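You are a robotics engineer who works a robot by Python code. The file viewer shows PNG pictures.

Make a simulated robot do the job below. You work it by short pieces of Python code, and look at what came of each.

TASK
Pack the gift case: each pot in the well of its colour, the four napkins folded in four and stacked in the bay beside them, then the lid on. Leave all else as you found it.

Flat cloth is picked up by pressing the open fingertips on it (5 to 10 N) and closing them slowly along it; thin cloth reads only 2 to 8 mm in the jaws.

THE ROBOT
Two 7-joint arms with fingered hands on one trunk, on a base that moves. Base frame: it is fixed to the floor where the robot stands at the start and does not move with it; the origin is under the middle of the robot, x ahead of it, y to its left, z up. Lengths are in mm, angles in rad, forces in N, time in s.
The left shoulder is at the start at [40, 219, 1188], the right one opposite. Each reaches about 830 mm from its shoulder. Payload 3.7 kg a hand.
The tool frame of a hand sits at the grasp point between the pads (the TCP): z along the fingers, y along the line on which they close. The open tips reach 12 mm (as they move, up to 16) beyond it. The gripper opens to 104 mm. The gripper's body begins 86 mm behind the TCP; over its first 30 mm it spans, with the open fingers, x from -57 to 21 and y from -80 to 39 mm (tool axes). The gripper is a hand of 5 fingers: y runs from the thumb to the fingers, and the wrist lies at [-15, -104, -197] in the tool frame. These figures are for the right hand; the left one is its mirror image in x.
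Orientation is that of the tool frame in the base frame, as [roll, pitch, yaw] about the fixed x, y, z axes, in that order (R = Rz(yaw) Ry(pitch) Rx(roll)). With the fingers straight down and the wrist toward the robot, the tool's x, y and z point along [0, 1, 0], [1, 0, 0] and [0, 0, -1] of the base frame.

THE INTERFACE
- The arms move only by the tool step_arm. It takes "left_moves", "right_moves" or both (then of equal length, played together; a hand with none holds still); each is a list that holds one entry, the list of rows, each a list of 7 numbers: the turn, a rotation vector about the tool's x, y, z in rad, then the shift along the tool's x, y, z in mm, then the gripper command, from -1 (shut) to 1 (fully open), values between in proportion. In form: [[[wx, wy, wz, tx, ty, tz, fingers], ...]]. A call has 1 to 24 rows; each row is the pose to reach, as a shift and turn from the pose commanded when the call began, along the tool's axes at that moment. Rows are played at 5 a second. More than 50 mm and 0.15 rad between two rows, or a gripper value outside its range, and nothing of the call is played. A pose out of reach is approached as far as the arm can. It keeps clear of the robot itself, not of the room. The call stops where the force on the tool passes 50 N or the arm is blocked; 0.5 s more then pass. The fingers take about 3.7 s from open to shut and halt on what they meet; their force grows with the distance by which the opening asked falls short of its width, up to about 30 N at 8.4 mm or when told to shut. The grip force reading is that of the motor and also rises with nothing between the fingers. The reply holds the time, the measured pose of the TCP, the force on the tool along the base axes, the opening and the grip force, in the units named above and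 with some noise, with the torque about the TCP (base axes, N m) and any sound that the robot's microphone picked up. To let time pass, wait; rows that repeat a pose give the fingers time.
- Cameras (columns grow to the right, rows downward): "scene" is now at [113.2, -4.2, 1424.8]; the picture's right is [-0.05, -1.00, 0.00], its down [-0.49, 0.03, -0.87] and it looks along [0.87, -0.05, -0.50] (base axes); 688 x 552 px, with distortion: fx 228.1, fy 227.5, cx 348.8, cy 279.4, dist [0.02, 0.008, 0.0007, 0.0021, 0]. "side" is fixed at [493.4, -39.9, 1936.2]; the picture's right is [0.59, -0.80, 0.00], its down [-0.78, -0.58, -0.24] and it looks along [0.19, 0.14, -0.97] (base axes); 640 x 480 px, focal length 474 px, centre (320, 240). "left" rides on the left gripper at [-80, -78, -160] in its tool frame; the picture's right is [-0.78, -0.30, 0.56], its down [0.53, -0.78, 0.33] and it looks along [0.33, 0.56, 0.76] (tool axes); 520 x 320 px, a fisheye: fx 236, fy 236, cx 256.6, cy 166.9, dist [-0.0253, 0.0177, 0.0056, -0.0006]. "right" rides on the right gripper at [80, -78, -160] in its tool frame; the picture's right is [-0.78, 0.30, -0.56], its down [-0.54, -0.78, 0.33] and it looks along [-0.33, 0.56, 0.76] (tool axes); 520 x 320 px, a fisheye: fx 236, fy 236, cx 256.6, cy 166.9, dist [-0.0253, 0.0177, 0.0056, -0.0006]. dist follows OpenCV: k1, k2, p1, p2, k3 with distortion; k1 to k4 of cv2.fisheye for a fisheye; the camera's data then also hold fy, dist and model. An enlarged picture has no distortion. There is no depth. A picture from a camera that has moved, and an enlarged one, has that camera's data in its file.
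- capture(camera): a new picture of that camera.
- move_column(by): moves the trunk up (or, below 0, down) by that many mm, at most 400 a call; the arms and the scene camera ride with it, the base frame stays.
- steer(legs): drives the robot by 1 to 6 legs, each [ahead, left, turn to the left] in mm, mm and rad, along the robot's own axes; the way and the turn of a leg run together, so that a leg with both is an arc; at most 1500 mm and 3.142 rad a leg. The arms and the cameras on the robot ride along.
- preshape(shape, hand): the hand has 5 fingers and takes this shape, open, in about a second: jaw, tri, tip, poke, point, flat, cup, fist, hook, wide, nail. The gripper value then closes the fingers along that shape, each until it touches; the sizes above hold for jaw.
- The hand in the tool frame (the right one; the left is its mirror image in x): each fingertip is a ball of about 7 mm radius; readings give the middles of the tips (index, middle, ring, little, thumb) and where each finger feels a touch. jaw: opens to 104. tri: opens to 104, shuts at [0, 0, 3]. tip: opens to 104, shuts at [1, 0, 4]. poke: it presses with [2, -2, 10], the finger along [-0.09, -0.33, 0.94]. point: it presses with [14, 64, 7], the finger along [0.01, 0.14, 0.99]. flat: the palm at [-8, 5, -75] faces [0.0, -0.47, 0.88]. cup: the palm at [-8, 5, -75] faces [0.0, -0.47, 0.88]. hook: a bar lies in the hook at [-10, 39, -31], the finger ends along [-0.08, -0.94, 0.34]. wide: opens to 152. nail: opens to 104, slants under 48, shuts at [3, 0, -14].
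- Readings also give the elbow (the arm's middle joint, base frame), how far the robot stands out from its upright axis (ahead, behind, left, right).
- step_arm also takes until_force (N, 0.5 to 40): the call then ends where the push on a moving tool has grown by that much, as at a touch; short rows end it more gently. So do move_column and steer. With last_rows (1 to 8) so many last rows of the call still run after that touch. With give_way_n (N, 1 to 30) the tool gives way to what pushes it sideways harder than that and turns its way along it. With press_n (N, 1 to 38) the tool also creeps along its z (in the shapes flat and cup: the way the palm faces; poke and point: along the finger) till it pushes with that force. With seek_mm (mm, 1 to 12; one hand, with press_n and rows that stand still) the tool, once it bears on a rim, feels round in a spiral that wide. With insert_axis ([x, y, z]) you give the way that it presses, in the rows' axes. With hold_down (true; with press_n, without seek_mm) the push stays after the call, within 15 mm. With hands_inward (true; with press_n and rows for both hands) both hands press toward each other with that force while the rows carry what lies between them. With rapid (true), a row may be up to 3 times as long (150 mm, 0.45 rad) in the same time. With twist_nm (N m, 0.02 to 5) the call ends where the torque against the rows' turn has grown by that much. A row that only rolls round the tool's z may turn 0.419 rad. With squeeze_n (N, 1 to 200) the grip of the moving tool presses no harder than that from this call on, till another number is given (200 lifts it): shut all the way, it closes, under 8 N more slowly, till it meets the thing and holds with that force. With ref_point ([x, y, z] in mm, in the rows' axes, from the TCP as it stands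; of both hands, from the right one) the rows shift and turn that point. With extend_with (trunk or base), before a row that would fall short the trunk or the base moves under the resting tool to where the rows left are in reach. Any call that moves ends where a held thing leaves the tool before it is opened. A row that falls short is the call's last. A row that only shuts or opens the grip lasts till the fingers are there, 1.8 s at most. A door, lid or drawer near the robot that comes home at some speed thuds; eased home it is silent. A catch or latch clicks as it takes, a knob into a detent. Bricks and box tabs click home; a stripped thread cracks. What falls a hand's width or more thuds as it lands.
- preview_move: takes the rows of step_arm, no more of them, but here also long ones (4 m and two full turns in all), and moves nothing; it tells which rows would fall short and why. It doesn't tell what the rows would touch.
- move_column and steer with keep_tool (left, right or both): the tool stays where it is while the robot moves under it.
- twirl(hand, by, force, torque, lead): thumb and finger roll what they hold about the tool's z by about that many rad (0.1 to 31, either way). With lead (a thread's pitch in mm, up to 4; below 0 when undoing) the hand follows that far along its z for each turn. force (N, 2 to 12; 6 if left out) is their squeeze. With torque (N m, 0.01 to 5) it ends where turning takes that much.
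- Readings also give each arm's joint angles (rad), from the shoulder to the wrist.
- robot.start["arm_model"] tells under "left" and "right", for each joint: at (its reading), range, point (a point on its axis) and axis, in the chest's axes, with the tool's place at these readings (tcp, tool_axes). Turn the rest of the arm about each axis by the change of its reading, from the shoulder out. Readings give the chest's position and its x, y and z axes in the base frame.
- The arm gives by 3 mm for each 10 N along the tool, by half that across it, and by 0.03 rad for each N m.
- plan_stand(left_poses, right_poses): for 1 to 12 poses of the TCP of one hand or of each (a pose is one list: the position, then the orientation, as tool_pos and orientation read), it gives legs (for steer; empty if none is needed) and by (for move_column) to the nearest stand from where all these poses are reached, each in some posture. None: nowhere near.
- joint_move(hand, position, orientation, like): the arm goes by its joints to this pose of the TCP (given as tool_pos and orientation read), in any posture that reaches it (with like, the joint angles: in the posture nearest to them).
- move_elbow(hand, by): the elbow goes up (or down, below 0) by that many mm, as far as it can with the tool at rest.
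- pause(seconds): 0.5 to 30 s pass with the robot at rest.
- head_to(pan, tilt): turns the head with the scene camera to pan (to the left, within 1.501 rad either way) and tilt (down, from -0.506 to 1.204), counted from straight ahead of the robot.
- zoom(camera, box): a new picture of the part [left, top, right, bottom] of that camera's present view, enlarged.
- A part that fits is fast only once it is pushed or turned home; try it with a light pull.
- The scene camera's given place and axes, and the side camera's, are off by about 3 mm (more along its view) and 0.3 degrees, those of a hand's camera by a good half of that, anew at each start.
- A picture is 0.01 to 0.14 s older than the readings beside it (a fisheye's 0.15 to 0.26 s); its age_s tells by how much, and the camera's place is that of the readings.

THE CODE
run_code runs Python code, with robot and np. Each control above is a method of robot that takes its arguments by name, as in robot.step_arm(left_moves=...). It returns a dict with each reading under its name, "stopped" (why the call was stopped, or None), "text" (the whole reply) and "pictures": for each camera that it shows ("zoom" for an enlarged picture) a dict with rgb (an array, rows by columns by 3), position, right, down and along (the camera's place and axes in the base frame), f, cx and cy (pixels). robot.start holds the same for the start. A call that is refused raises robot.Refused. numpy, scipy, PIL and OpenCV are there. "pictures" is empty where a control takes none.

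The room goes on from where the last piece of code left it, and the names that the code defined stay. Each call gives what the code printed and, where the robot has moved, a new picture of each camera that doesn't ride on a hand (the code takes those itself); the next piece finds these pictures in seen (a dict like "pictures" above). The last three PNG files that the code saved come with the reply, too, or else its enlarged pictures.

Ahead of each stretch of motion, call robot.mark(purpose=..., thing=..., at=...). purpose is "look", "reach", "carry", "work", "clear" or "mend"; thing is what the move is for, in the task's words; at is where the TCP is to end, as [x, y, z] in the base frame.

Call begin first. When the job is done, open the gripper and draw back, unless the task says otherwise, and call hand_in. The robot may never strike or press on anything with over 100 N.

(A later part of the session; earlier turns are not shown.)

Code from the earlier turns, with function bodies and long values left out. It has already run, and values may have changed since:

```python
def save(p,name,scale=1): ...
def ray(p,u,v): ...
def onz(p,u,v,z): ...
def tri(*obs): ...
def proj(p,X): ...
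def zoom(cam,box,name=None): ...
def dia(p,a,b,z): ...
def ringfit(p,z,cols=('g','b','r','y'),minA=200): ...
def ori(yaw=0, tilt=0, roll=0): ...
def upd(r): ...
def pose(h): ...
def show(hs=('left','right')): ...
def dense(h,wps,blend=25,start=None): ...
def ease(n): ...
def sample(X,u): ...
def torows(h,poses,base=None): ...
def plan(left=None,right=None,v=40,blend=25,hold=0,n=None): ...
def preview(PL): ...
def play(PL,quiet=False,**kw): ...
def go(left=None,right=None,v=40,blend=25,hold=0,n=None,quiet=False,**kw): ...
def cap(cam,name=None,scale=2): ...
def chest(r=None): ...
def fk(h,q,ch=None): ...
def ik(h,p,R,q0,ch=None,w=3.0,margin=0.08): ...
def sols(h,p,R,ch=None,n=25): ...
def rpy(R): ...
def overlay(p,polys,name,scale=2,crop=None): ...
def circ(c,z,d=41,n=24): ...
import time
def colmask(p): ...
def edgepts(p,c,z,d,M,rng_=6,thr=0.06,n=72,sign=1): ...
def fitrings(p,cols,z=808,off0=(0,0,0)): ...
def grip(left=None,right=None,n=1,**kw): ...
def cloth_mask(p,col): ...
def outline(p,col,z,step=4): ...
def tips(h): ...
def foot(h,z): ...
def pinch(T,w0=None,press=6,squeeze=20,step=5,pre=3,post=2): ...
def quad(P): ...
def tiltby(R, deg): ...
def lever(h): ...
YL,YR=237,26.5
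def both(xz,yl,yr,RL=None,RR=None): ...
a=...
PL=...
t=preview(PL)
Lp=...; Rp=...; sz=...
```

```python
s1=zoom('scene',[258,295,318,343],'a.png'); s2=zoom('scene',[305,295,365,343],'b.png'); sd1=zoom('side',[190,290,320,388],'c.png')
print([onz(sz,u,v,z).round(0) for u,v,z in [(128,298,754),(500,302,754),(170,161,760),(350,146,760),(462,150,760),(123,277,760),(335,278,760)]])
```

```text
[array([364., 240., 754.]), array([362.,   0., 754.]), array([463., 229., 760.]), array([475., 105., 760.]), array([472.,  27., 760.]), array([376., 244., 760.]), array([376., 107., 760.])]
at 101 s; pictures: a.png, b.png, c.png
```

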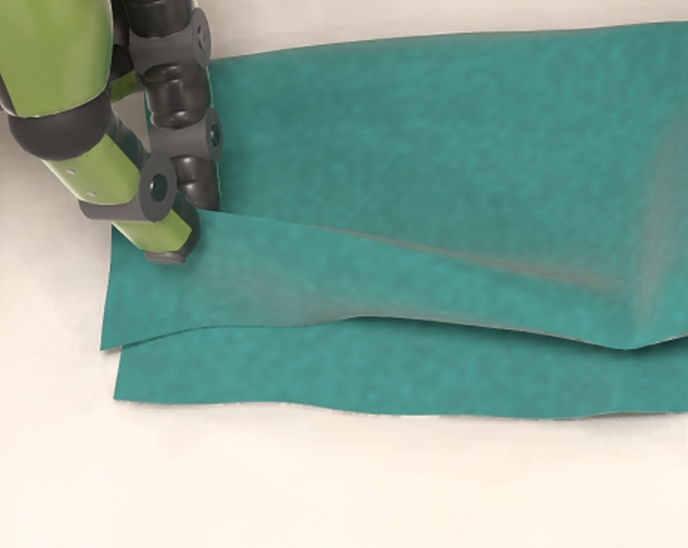

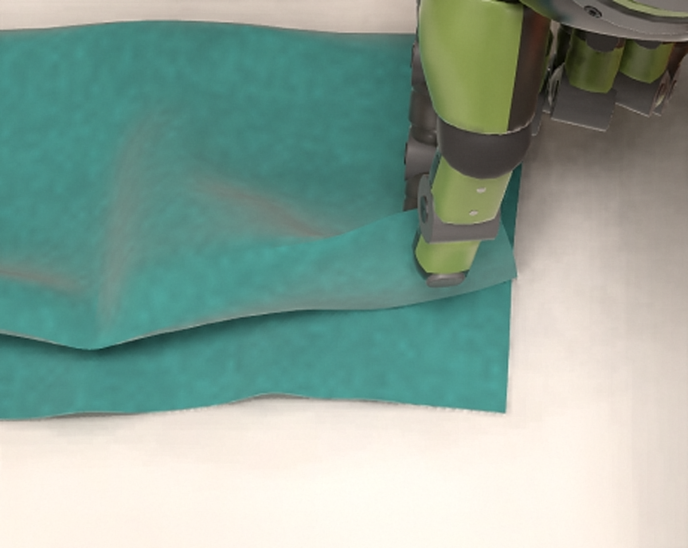

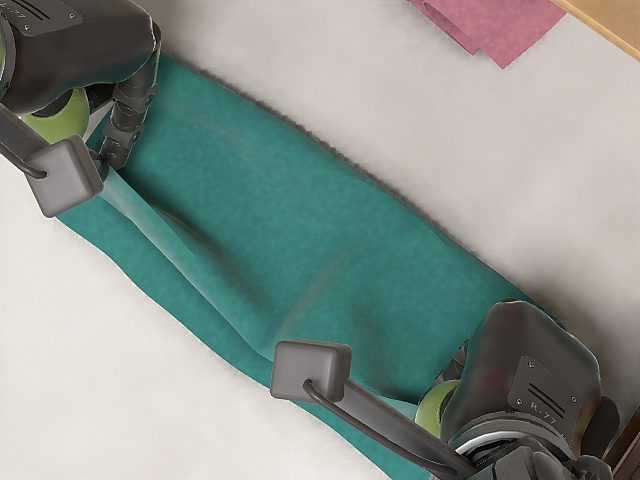

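```python
robot.mark(purpose='mend',thing='teal napkin (tucked flap)',at=[424,222,828])
PL=plan(left=[([428,222,826],ori(-2,-28,-14)),([425,222,830],)],right=[([428,9.5,821],ori(4,-28,14)),([425,9.5,826],)],v=14,blend=4)
t=preview(PL); print(t,len(PL['left']))
if 'every row' in t:
    play(PL)
    time.sleep(.4); Lp=cap('left','b.png'); sd1=zoom('side',[190,290,320,388],'c.png'); sz=zoom('scene',[255,270,365,358],'a.png')
```

```text
every row is in reach
left fingertips at the last pose, as now bent (base frame): [[431.0, 220.0, 822.0], [450.0, 244.0, 879.0], [450.0, 261.0, 882.0], [451.0, 274.0, 885.0], [420.0, 222.0, 830.0]]
right fingertips at the last pose, as now bent (base frame): [[429.0, 12.0, 821.0], [450.0, -11.0, 876.0], [451.0, -30.0, 879.0], [451.0, -42.0, 882.0], [418.0, 8.0, 827.0]] 5
t 102.9 stopped None {}
  left [425.4 222.2 829.7] yaw -2.0 z-axis [-0.459, -0.223, -0.86] F [0.1, 0.2, -0.1] w 2.3 gf 13.4 elb [194.0, 467.9, 1064.7] {}
  right [425.6   9.3 826.3] yaw 3.8 z-axis [-0.472, 0.211, -0.856] F [-0.5, 0.1, -0.3] w 2.3 gf 13.8 elb [286.0, -311.0, 1008.9] {}
  >> ["left joints allow a turn about the tool's z of: [2.094, -2.618]", "right joints allow a turn about the tool's z of: [1.92, -2.269]"]
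at 103 s; pictures: scene, side, b.png, c.png, a.png
```

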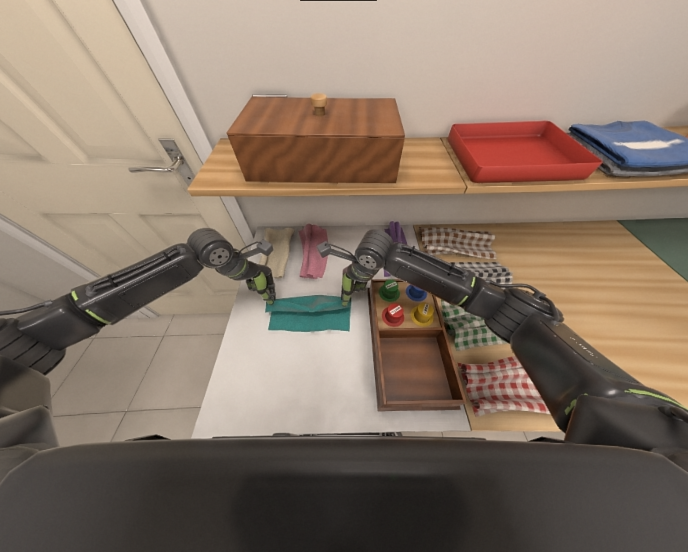

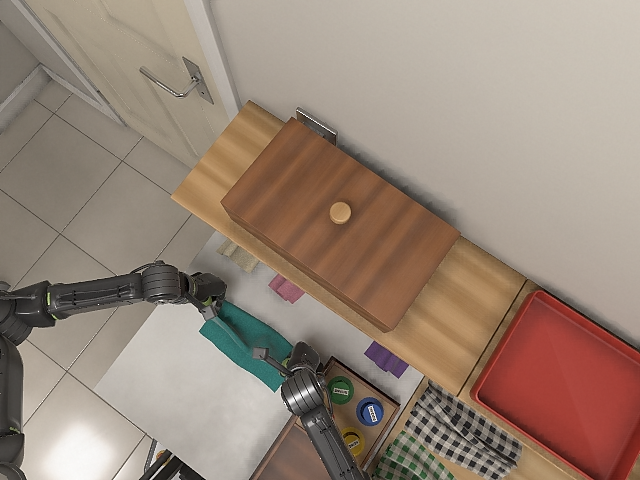

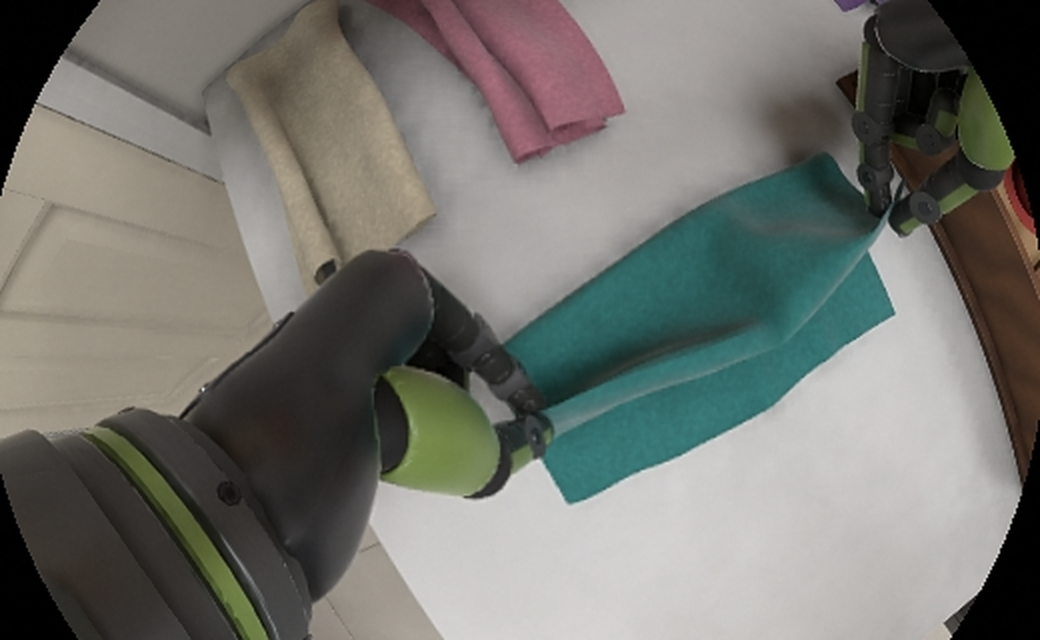

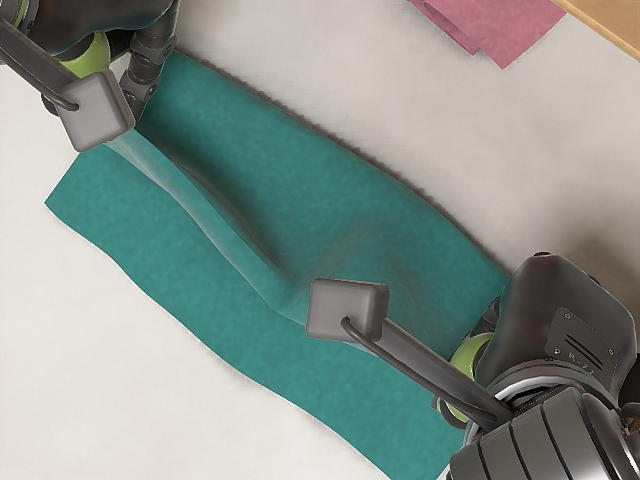

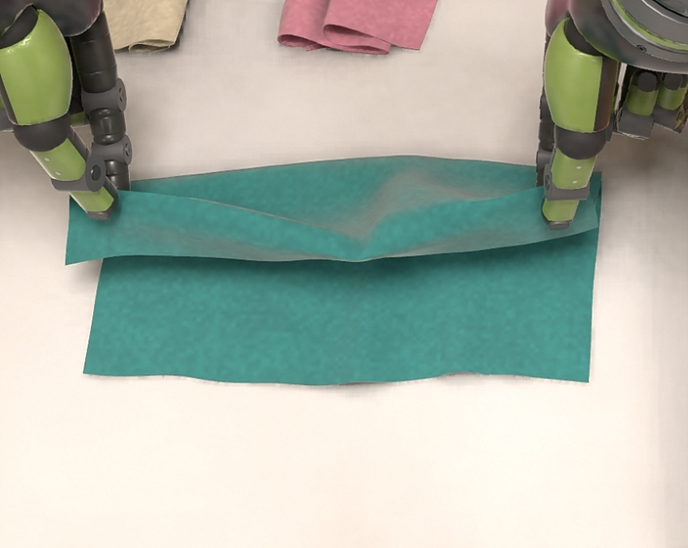

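```python
robot.mark(purpose='clear',thing='teal napkin',at=[425,222,830])
grip(left=30,right=30); show()
time.sleep(.6); Lp=cap('left','b.png'); sd1=zoom('side',[190,290,320,388],'c.png'); sz=zoom('scene',[255,270,365,358],'a.png')
```

```text
t 104.1 stopped None {}
  left [425.5 222.2 829.5] yaw -2.0 z-axis [-0.461, -0.223, -0.859] F [0.0, -0.1, 0.2] w 31.9 gf 0.0 elb [194.0, 467.9, 1064.7] {}
  right [425.6   9.4 826.1] yaw 3.8 z-axis [-0.473, 0.211, -0.855] F [-0.5, 0.0, -0.2] w 29.6 gf 0.0 elb [286.0, -311.0, 1008.9] {}
at 104 s; pictures: scene, side, b.png, c.png, a.png
```

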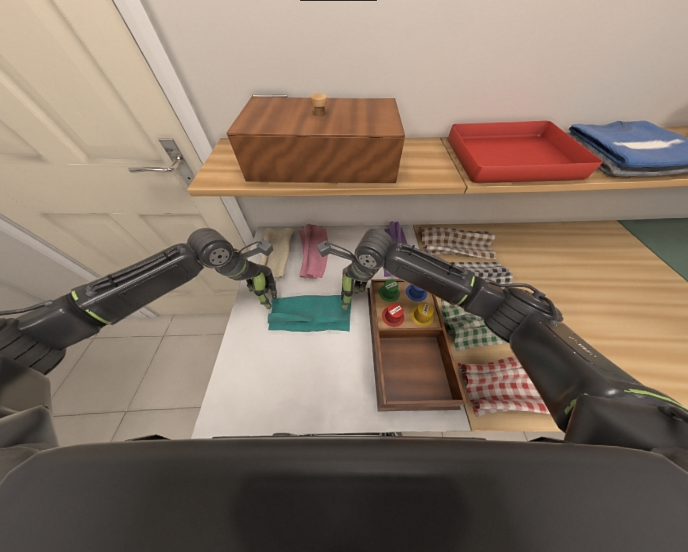

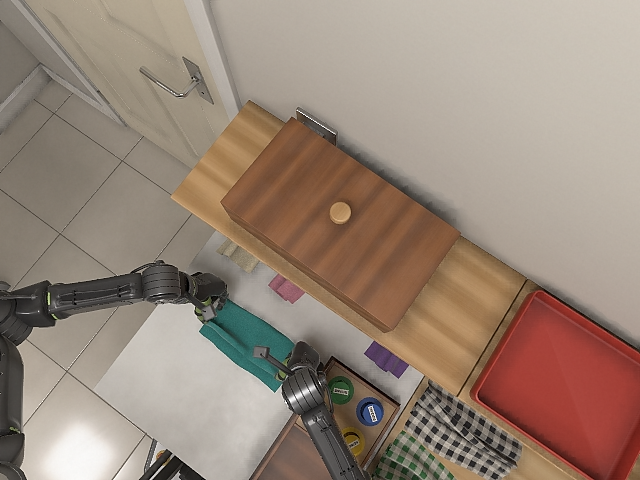

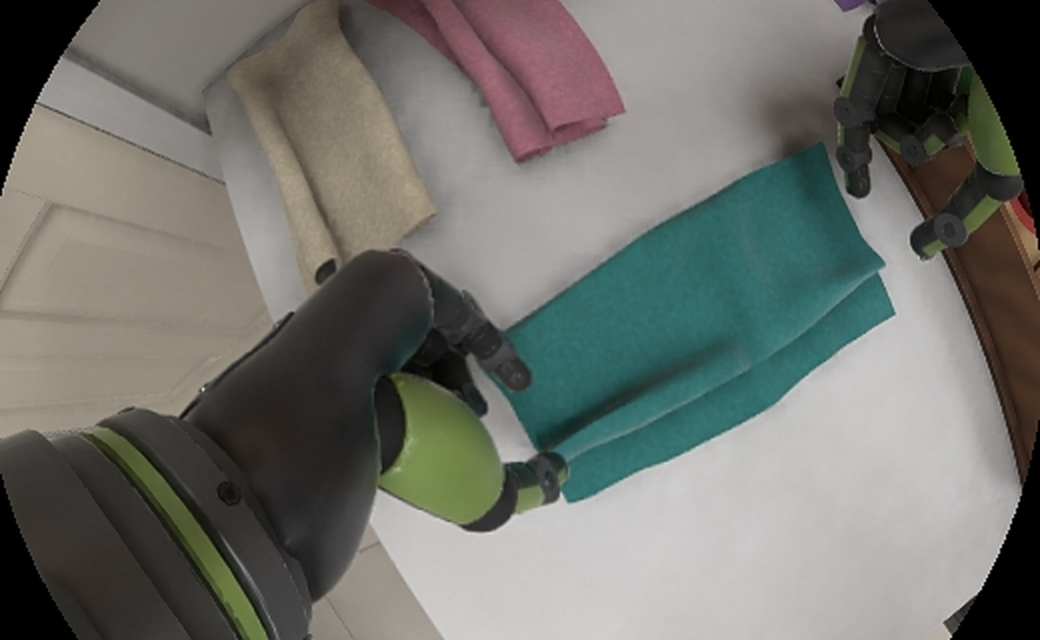

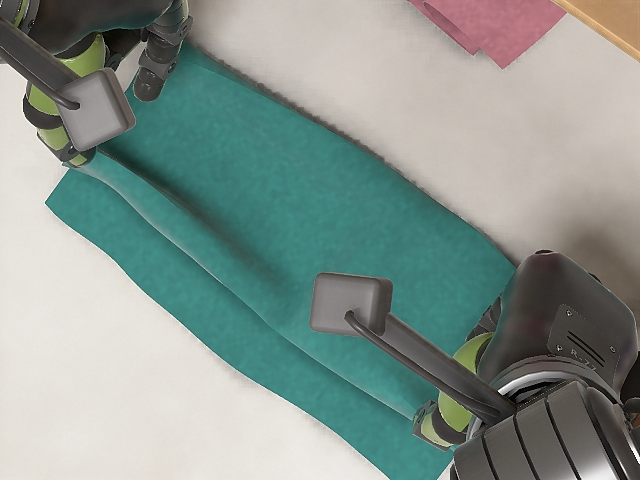

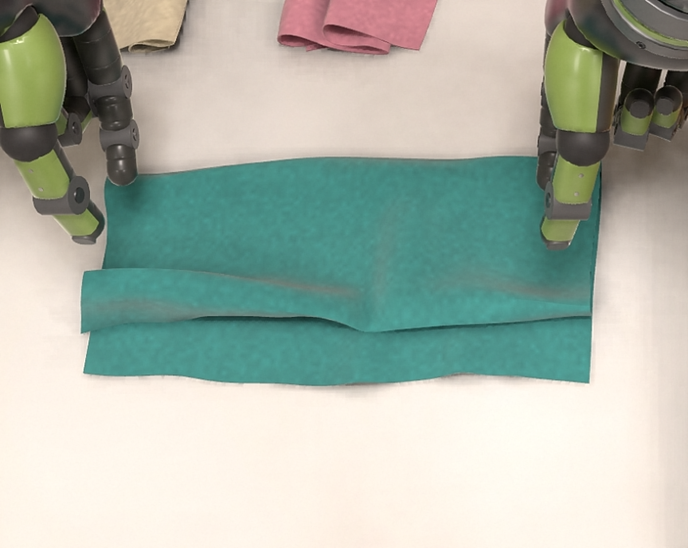

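```python
print('bottom',[onz(sz,u,v,754).round(0) for u,v in [(83,373),(340,383),(589,381)]])
print('crease',[onz(sz,u,v,760).round(0) for u,v in [(106,179),(220,167),(350,157),(480,160),(601,158)]])
print('roll',[onz(sz,u,v,762).round(0) for u,v in [(81,332),(250,318),(370,331),(480,324),(590,317)]])
Rp=cap('right'); Lp=cap('left')
overlay(Rp,[],'a.png',5,[0,60,160,220]); overlay(Lp,[],'b.png',7,[380,55,480,175]); zoom('scene',[258,295,298,335],'c.png')
```

```text
bottom [array([366., 240., 754.]), array([361., 117., 754.]), array([362.,  -0., 754.])]
crease [array([469., 248., 760.]), array([476., 190., 760.]), array([482., 124., 760.]), array([481.,  56., 760.]), array([482.,  -7., 760.])]
roll [array([383., 242., 762.]), array([390., 162., 762.]), array([384., 104., 762.]), array([388.,  52., 762.]), array([391.,  -1., 762.])]
at 104 s; pictures: a.png, b.png, c.png
```

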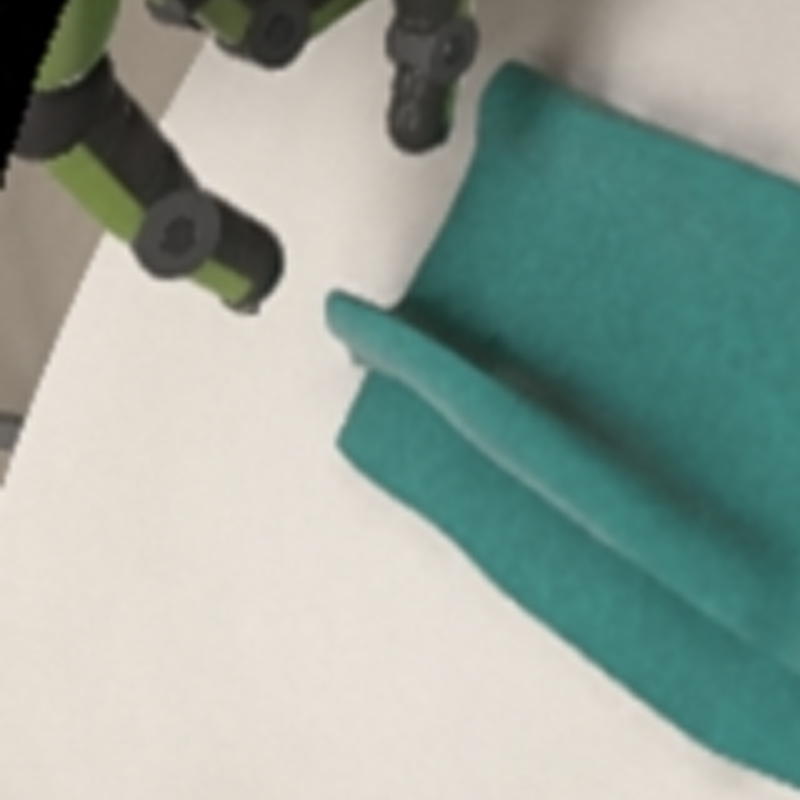

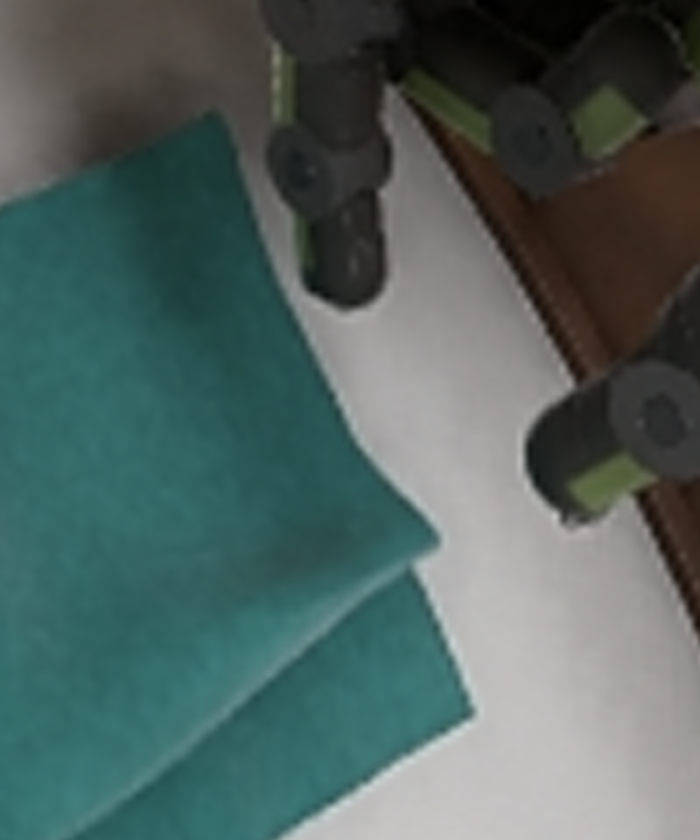

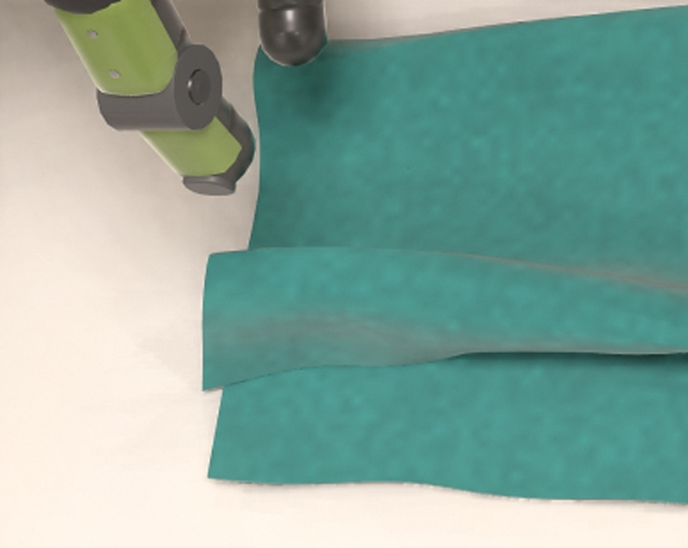

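```python
robot.mark(purpose='mend',thing='teal napkin (rolled edge)',at=[398,223,777])
PL=plan(left=[([402,223,805],ori(-2,-2,-14),36),([398,223,777],ori(-2,0,-14),36)],right=[([406,9,802],ori(4,0,14),36),([403,9,774],ori(4,3,14),36)],v=22,blend=15)
t=preview(PL); print(t,len(PL['left']))
if 'every row' in t:
    play(PL); print(lever('right'))
    time.sleep(.3); Lp=cap('left'); Rp=cap('right')
    overlay(Lp,[],'a.png',6,[220,150,380,285]); overlay(Rp,[],'b.png',6,[160,150,320,300]); overlay(Lp,[],'c.png',7,[380,55,490,175])
```

```text
every row is in reach
left fingertips at the last pose, as now bent (base frame): [[421.0, 221.0, 773.0], [395.0, 242.0, 821.0], [392.0, 261.0, 824.0], [391.0, 273.0, 828.0], [375.0, 223.0, 774.0]]
right fingertips at the last pose, as now bent (base frame): [[425.0, 11.0, 771.0], [397.0, -12.0, 817.0], [396.0, -30.0, 822.0], [395.0, -43.0, 824.0], [380.0, 8.0, 770.0]] 10
t 106.6 stopped None {}
  left [397.6 222.6 776.8] yaw -2.0 z-axis [-0.01, -0.241, -0.97] F [-0.2, -0.1, 0.3] w 37.4 gf 0.1 elb [110.9, 499.0, 1055.0] {}
  right [403.3   8.5 773.6] yaw 4.2 z-axis [0.034, 0.249, -0.968] F [0.1, -0.1, -0.4] w 34.5 gf 0.1 elb [222.1, -348.1, 961.9] {}
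  >> ["left joints allow a turn about the tool's z of: [0.524, -2.094]", "right joints allow a turn about the tool's z of: [1.222, -6.109]"]
([-0.2, 0.1, 0.4], [0.02, 0.03, 0.01], np.float64(45.9))
at 107 s; pictures: scene, side, a.png, b.png, c.png
```

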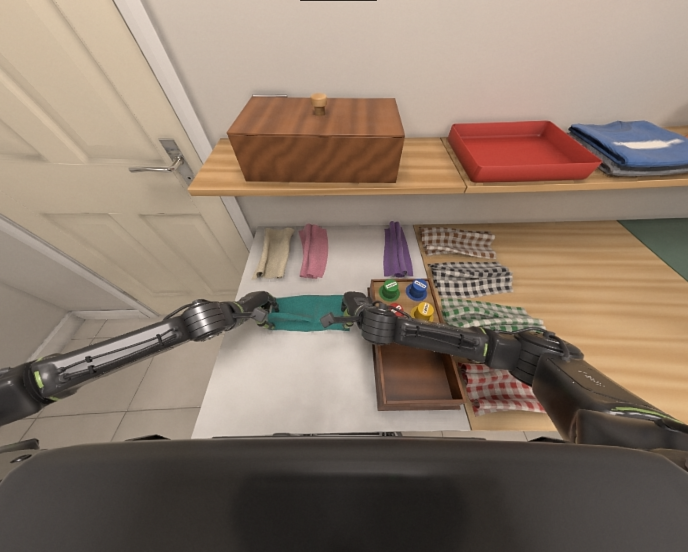

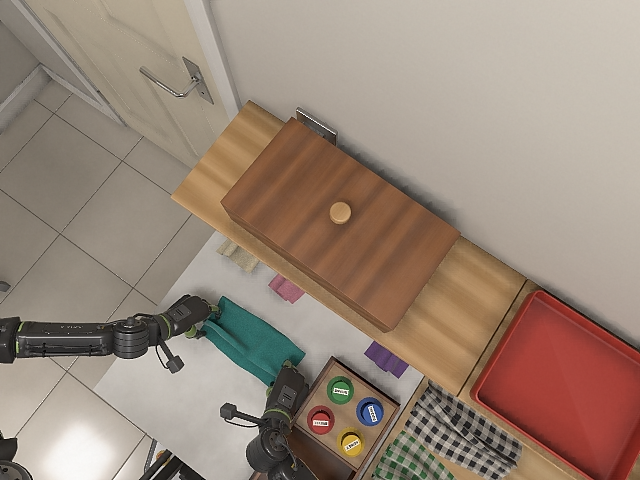

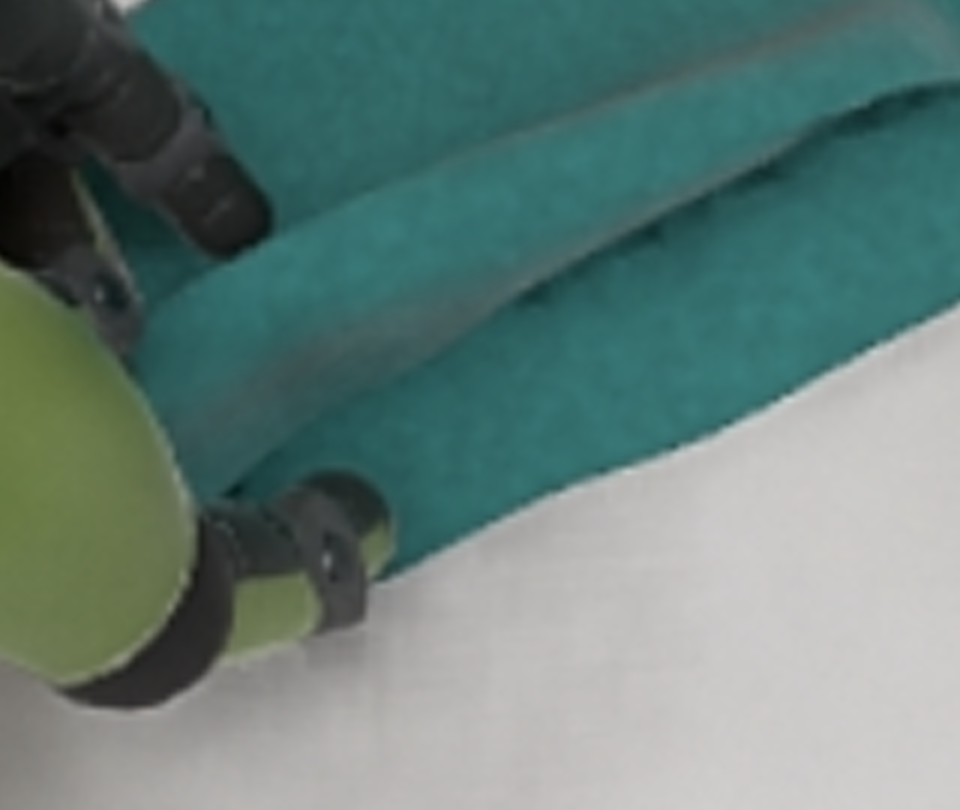

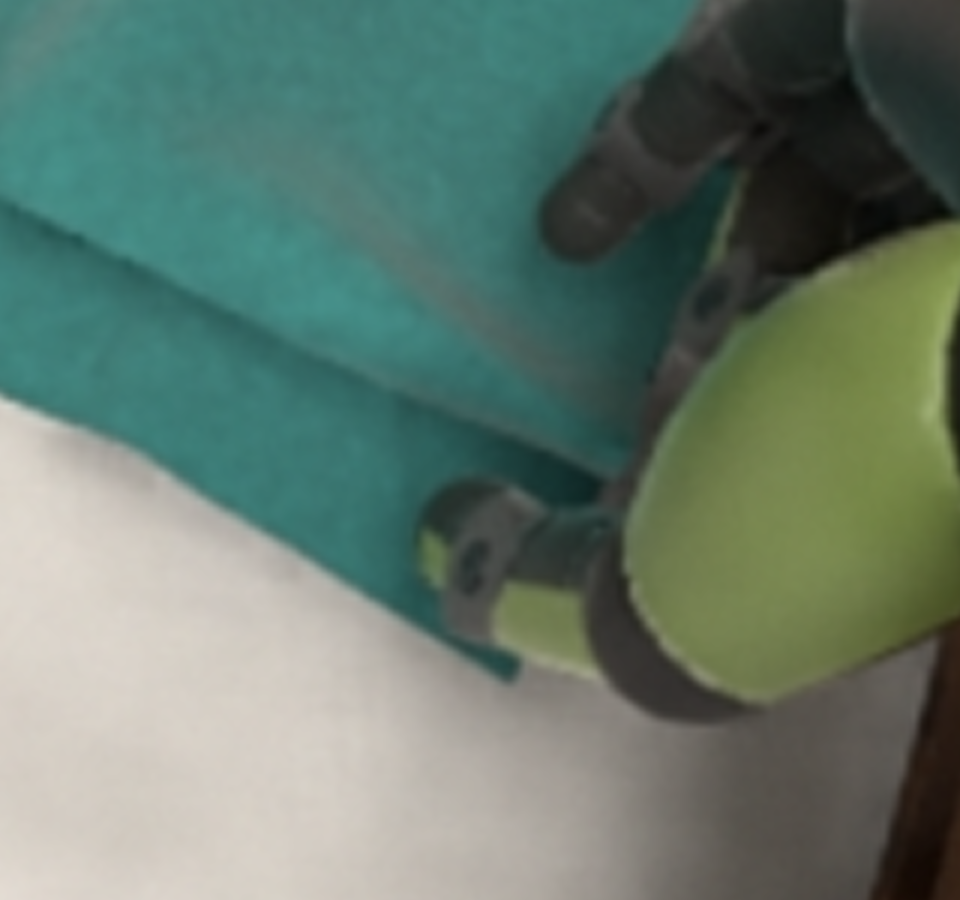

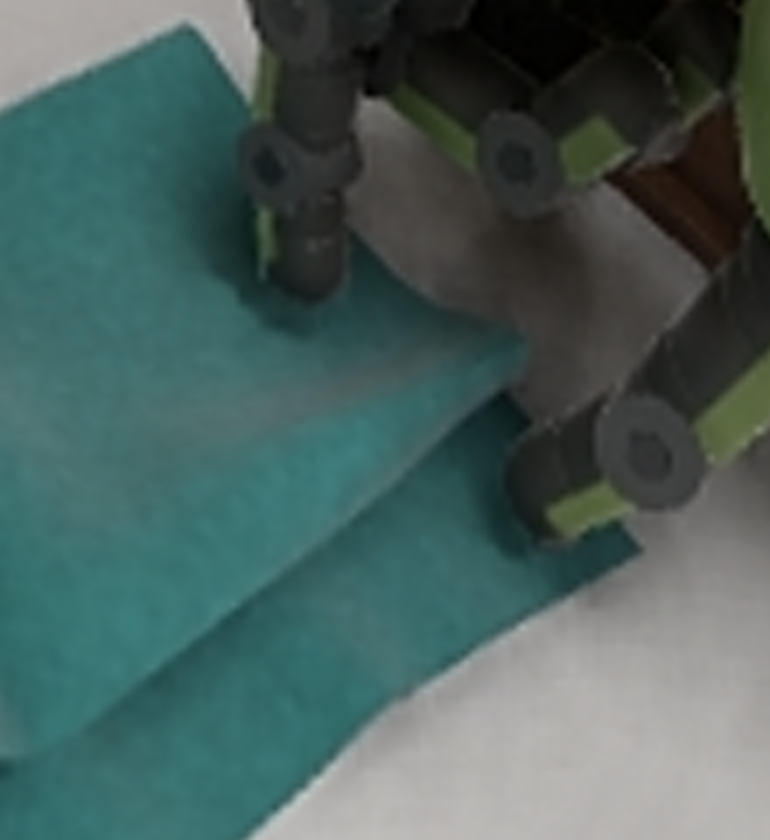

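```python
pl,RL=pose('left'); pr,RR=pose('right')
PL={'left':[(pl+[0,0,-2*min(i+1,4)/4],RL,max(36-5.5*(i+1),0)) for i in range(7)]+[(pl+[0,0,-2],RL,0)],
    'right':[(pr+[0,0,-2.4*min(i+1,6)/6],RR,max(36-5.5*(i+1),0)) for i in range(7)]+[(pr+[0,0,-2.4],RR,0)]}
r=play(PL)
if r['left_width']>1.5 and r['right_width']>1.5:
    go(left=[(pl+[8,0,40],)],right=[(pr+[4,0,43],)],v=16)
time.sleep(.3); Lp=cap('left','b.png'); sz=zoom('scene',[255,270,365,358],'a.png')
```

```text
t 109.8 stopped None {}
  left [398.5 222.7 775.4] yaw -2.0 z-axis [-0.01, -0.241, -0.97] F [0.1, 0.0, 0.4] w 6.4 gf 30.3 elb [112.0, 498.0, 1054.1] {}
  right [402.9   8.9 771.9] yaw 4.2 z-axis [0.034, 0.249, -0.968] F [0.0, -0.2, 2.4] w 5.5 gf 29.4 elb [222.1, -348.1, 961.9] {}
  >> ["left joints allow a turn about the tool's z of: [0.524, -2.094]", "right joints allow a turn about the tool's z of: [1.222, -6.109]"]
t 110.9 stopped None {}
  left [404.8 222.7 816.8] yaw -2.0 z-axis [-0.01, -0.243, -0.97] F [0.0, 0.0, 0.3] w 6.4 gf 30.5 elb [116.0, 505.1, 1071.8] {}
  right [406.8   8.8 816.1] yaw 4.1 z-axis [0.034, 0.249, -0.968] F [-0.2, 0.0, -0.4] w 5.2 gf 29.6 elb [234.0, -349.1, 973.0] {}
  >> ["left joints allow a turn about the tool's z of: [0.349, -2.094]", "right joints allow a turn about the tool's z of: [0.873, -1.222]"]
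at 111 s; pictures: scene, side, b.png, a.png
```

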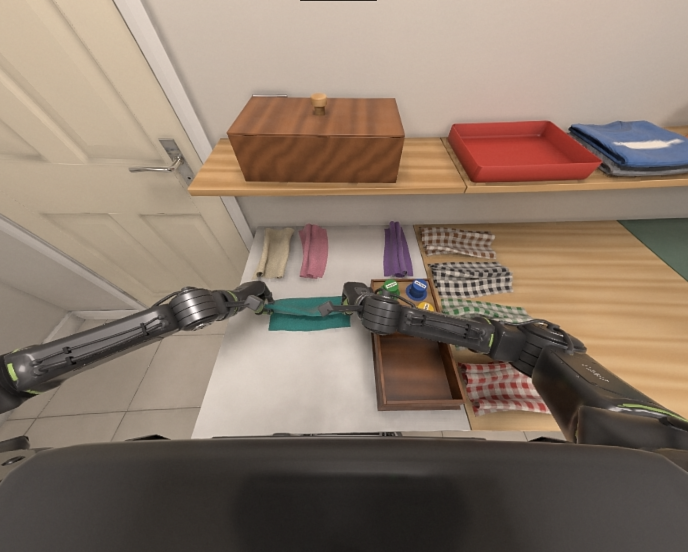

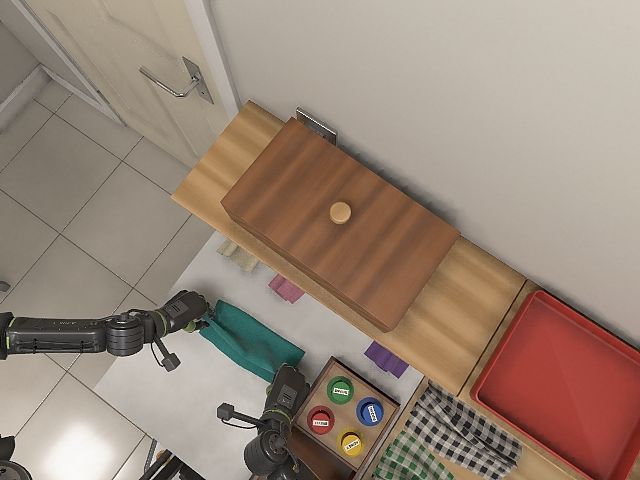

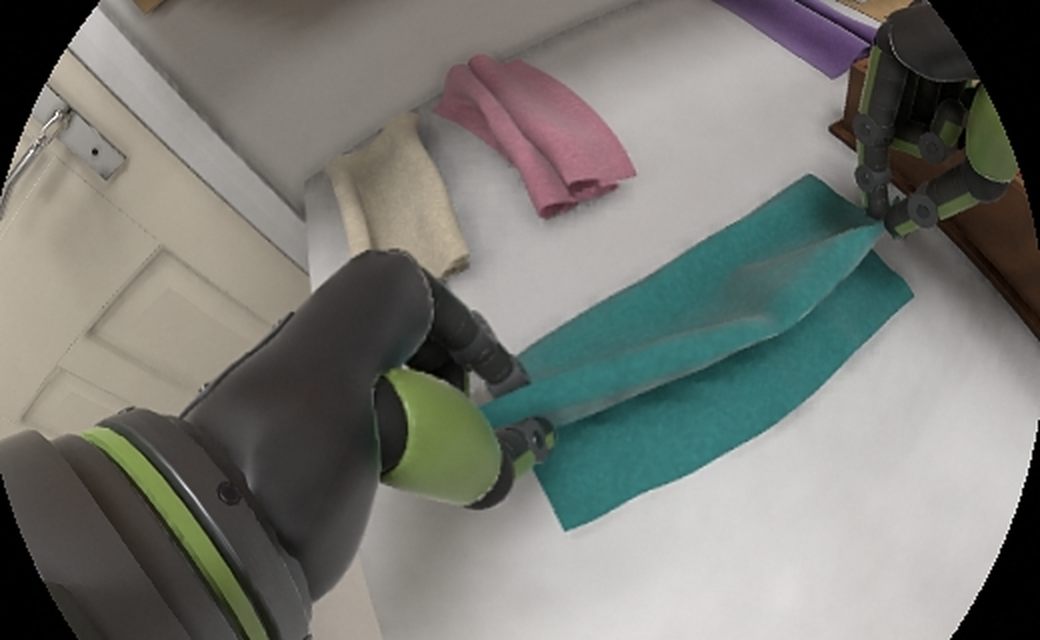

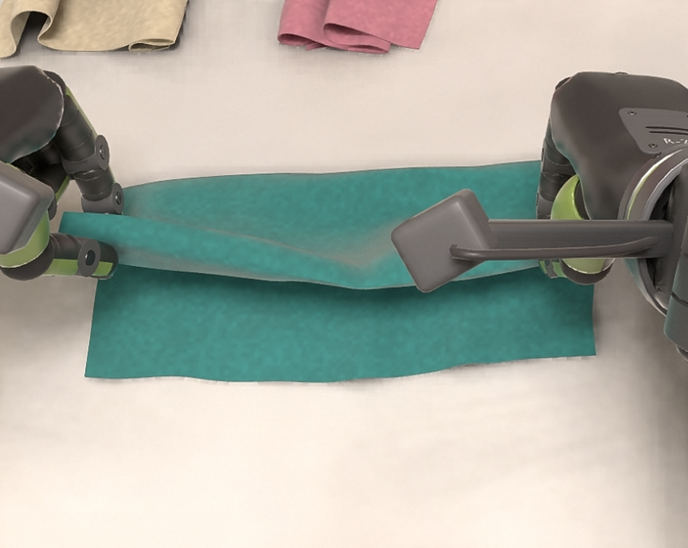

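```python
robot.mark(purpose='work',thing='teal napkin (first fold)',at=[395,230,815])
YL,YR=230,15.5
RL=ori(-2,0,-14); RR=ori(3,0,14)
PL=plan(**both([(450,880),(482,1003)],YL,YR,RL,RR),v=30,blend=30)
t=preview(PL); print(t,len(PL['left']))
if 'every row' in t:
    play(PL); time.sleep(.3)
    sz=zoom('scene',[220,200,400,344],'a.png'); Lp=cap('left','b.png'); Rp=cap('right','c.png')
```

```text
every row is in reach
left fingertips at the last pose, as now bent (base frame): [[488.0, 227.0, 1001.0], [481.0, 252.0, 1057.0], [479.0, 270.0, 1060.0], [479.0, 283.0, 1062.0], [475.0, 229.0, 1002.0]]
right fingertips at the last pose, as now bent (base frame): [[487.0, 18.0, 1001.0], [480.0, -7.0, 1059.0], [479.0, -25.0, 1061.0], [478.0, -38.0, 1063.0], [475.0, 16.0, 1003.0]] 9
t 113.3 stopped None {}
  left [ 482.1  230.2 1003.3] yaw -2.3 z-axis [-0.013, -0.241, -0.97] F [0.0, -0.1, 0.1] w 6.4 gf 30.0 elb [178.9, 495.9, 1116.9] {}
  right [ 481.4   15.7 1002.8] yaw 3.1 z-axis [-0.014, 0.243, -0.97] F [-0.3, -0.1, -0.4] w 5.2 gf 30.2 elb [319.0, -313.1, 1068.0] {}
  >> ["left joints allow a turn about the tool's z of: [3.491, -2.269]", "right joints allow a turn about the tool's z of: [1.92, -3.84]"]
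at 114 s; pictures: scene, side, a.png, b.png, c.png
```

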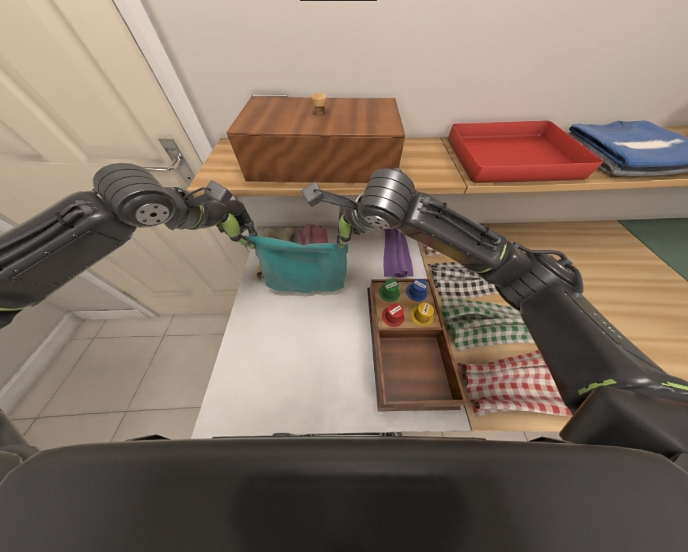

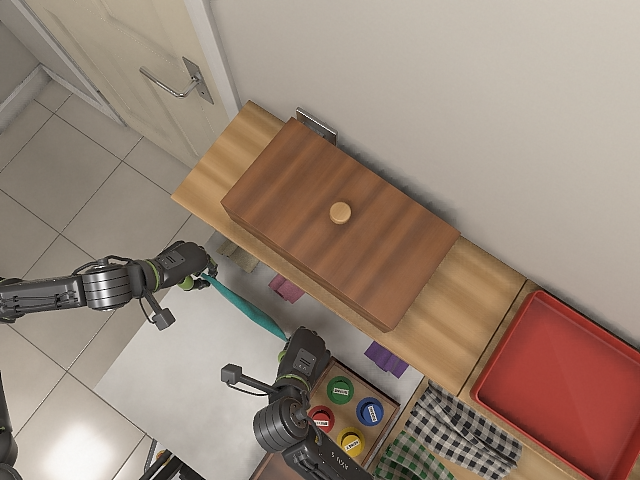

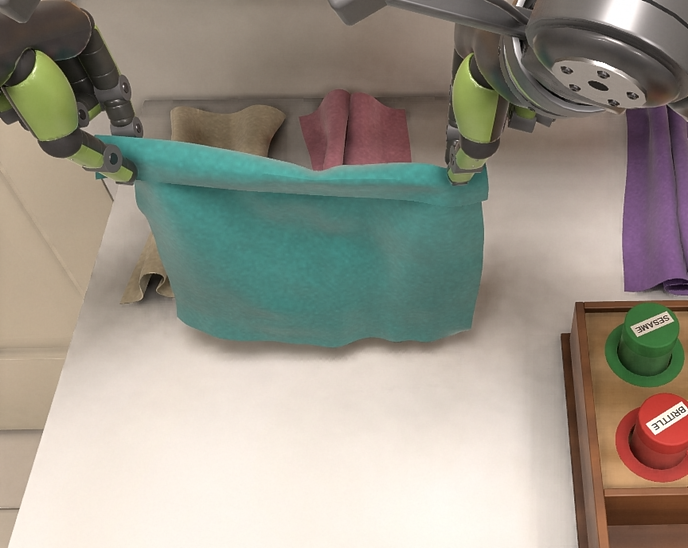

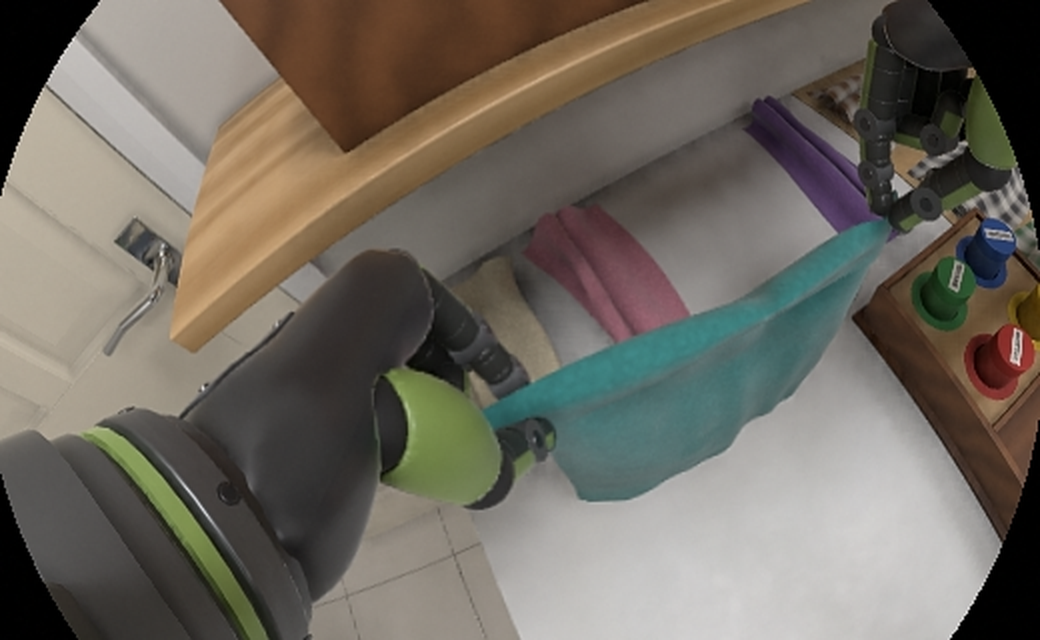

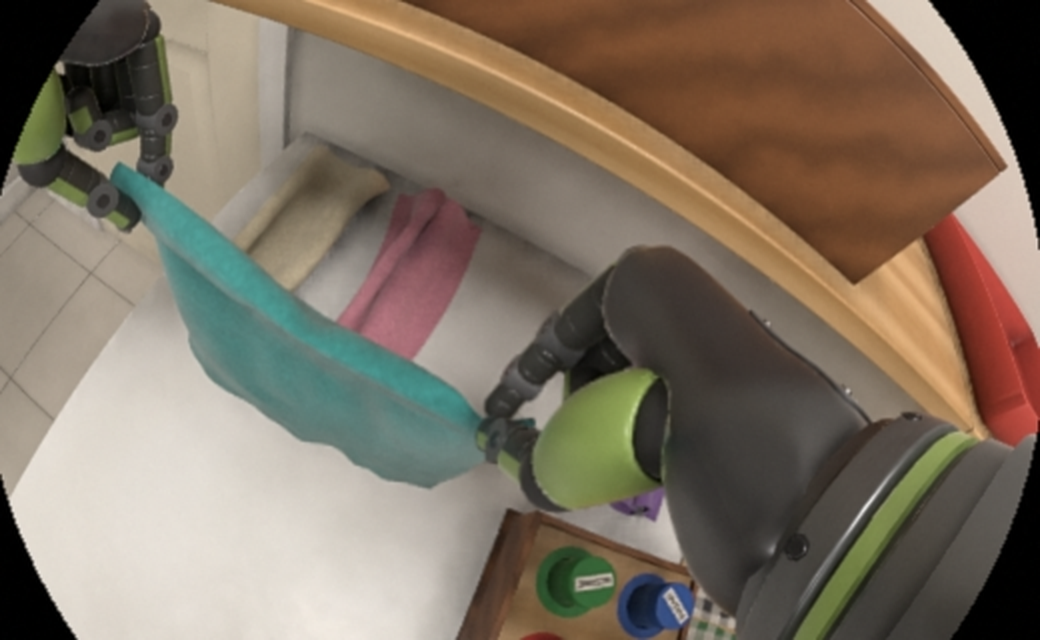

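```python
def both2(xz,yl,yr,dzl=0,RL=None,RR=None):
    return dict(left=[([x,yl,z+dzl],RL) for x,z in xz],right=[([x,yr,z],RR) for x,z in xz])
PL=plan(**both2([(474,968),(400,900),(330,838)],YL,YR,-6),v=24,blend=20)
t=preview(PL); print(t,len(PL['left']))
if 'every row' in t:
    play(PL); a=zoom('scene',[220,230,400,374],'a.png')
    go(**both2([(365,828),(400,805)],YL,YR,-6),v=20)
    time.sleep(.3); Lp=cap('left','b.png'); Rp=cap('right','c.png')
```

```text
every row is in reach
left fingertips at the last pose, as now bent (base frame): [[337.0, 226.0, 829.0], [330.0, 251.0, 885.0], [327.0, 269.0, 888.0], [328.0, 282.0, 890.0], [324.0, 228.0, 830.0]]
right fingertips at the last pose, as now bent (base frame): [[336.0, 18.0, 835.0], [330.0, -7.0, 893.0], [329.0, -25.0, 896.0], [327.0, -38.0, 898.0], [325.0, 16.0, 837.0]] 12
t 119.4 stopped None {}
  left [330.2 228.8 831.5] yaw -2.0 z-axis [-0.007, -0.243, -0.97] F [-0.1, 0.1, 0.3] w 6.4 gf 29.8 elb [79.1, 526.9, 1119.0] {}
  right [331.   15.  837.1] yaw 3.1 z-axis [-0.008, 0.242, -0.97] F [-0.1, 0.0, 0.1] w 5.2 gf 30.8 elb [233.2, -341.9, 968.1] {}
  >> ["left joints allow a turn about the tool's z of: [0.349, -1.745]", "right joints allow a turn about the tool's z of: [0.524, -1.571]"]
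t 121.5 stopped None {}
  left [400.8 229.3 798.4] yaw -2.0 z-axis [-0.01, -0.245, -0.969] F [0.1, -0.2, 0.4] w 6.1 gf 30.1 elb [113.0, 505.9, 1073.0] {}
  right [400.   15.6 805.8] yaw 3.2 z-axis [-0.008, 0.241, -0.971] F [-0.2, 0.0, -0.2] w 5.2 gf 29.7 elb [244.1, -342.0, 977.2] {}
  >> ["left joints allow a turn about the tool's z of: [0.349, -2.094]", "right joints allow a turn about the tool's z of: [1.745, -1.222]"]
at 122 s; pictures: scene, side, a.png, b.png, c.png
```

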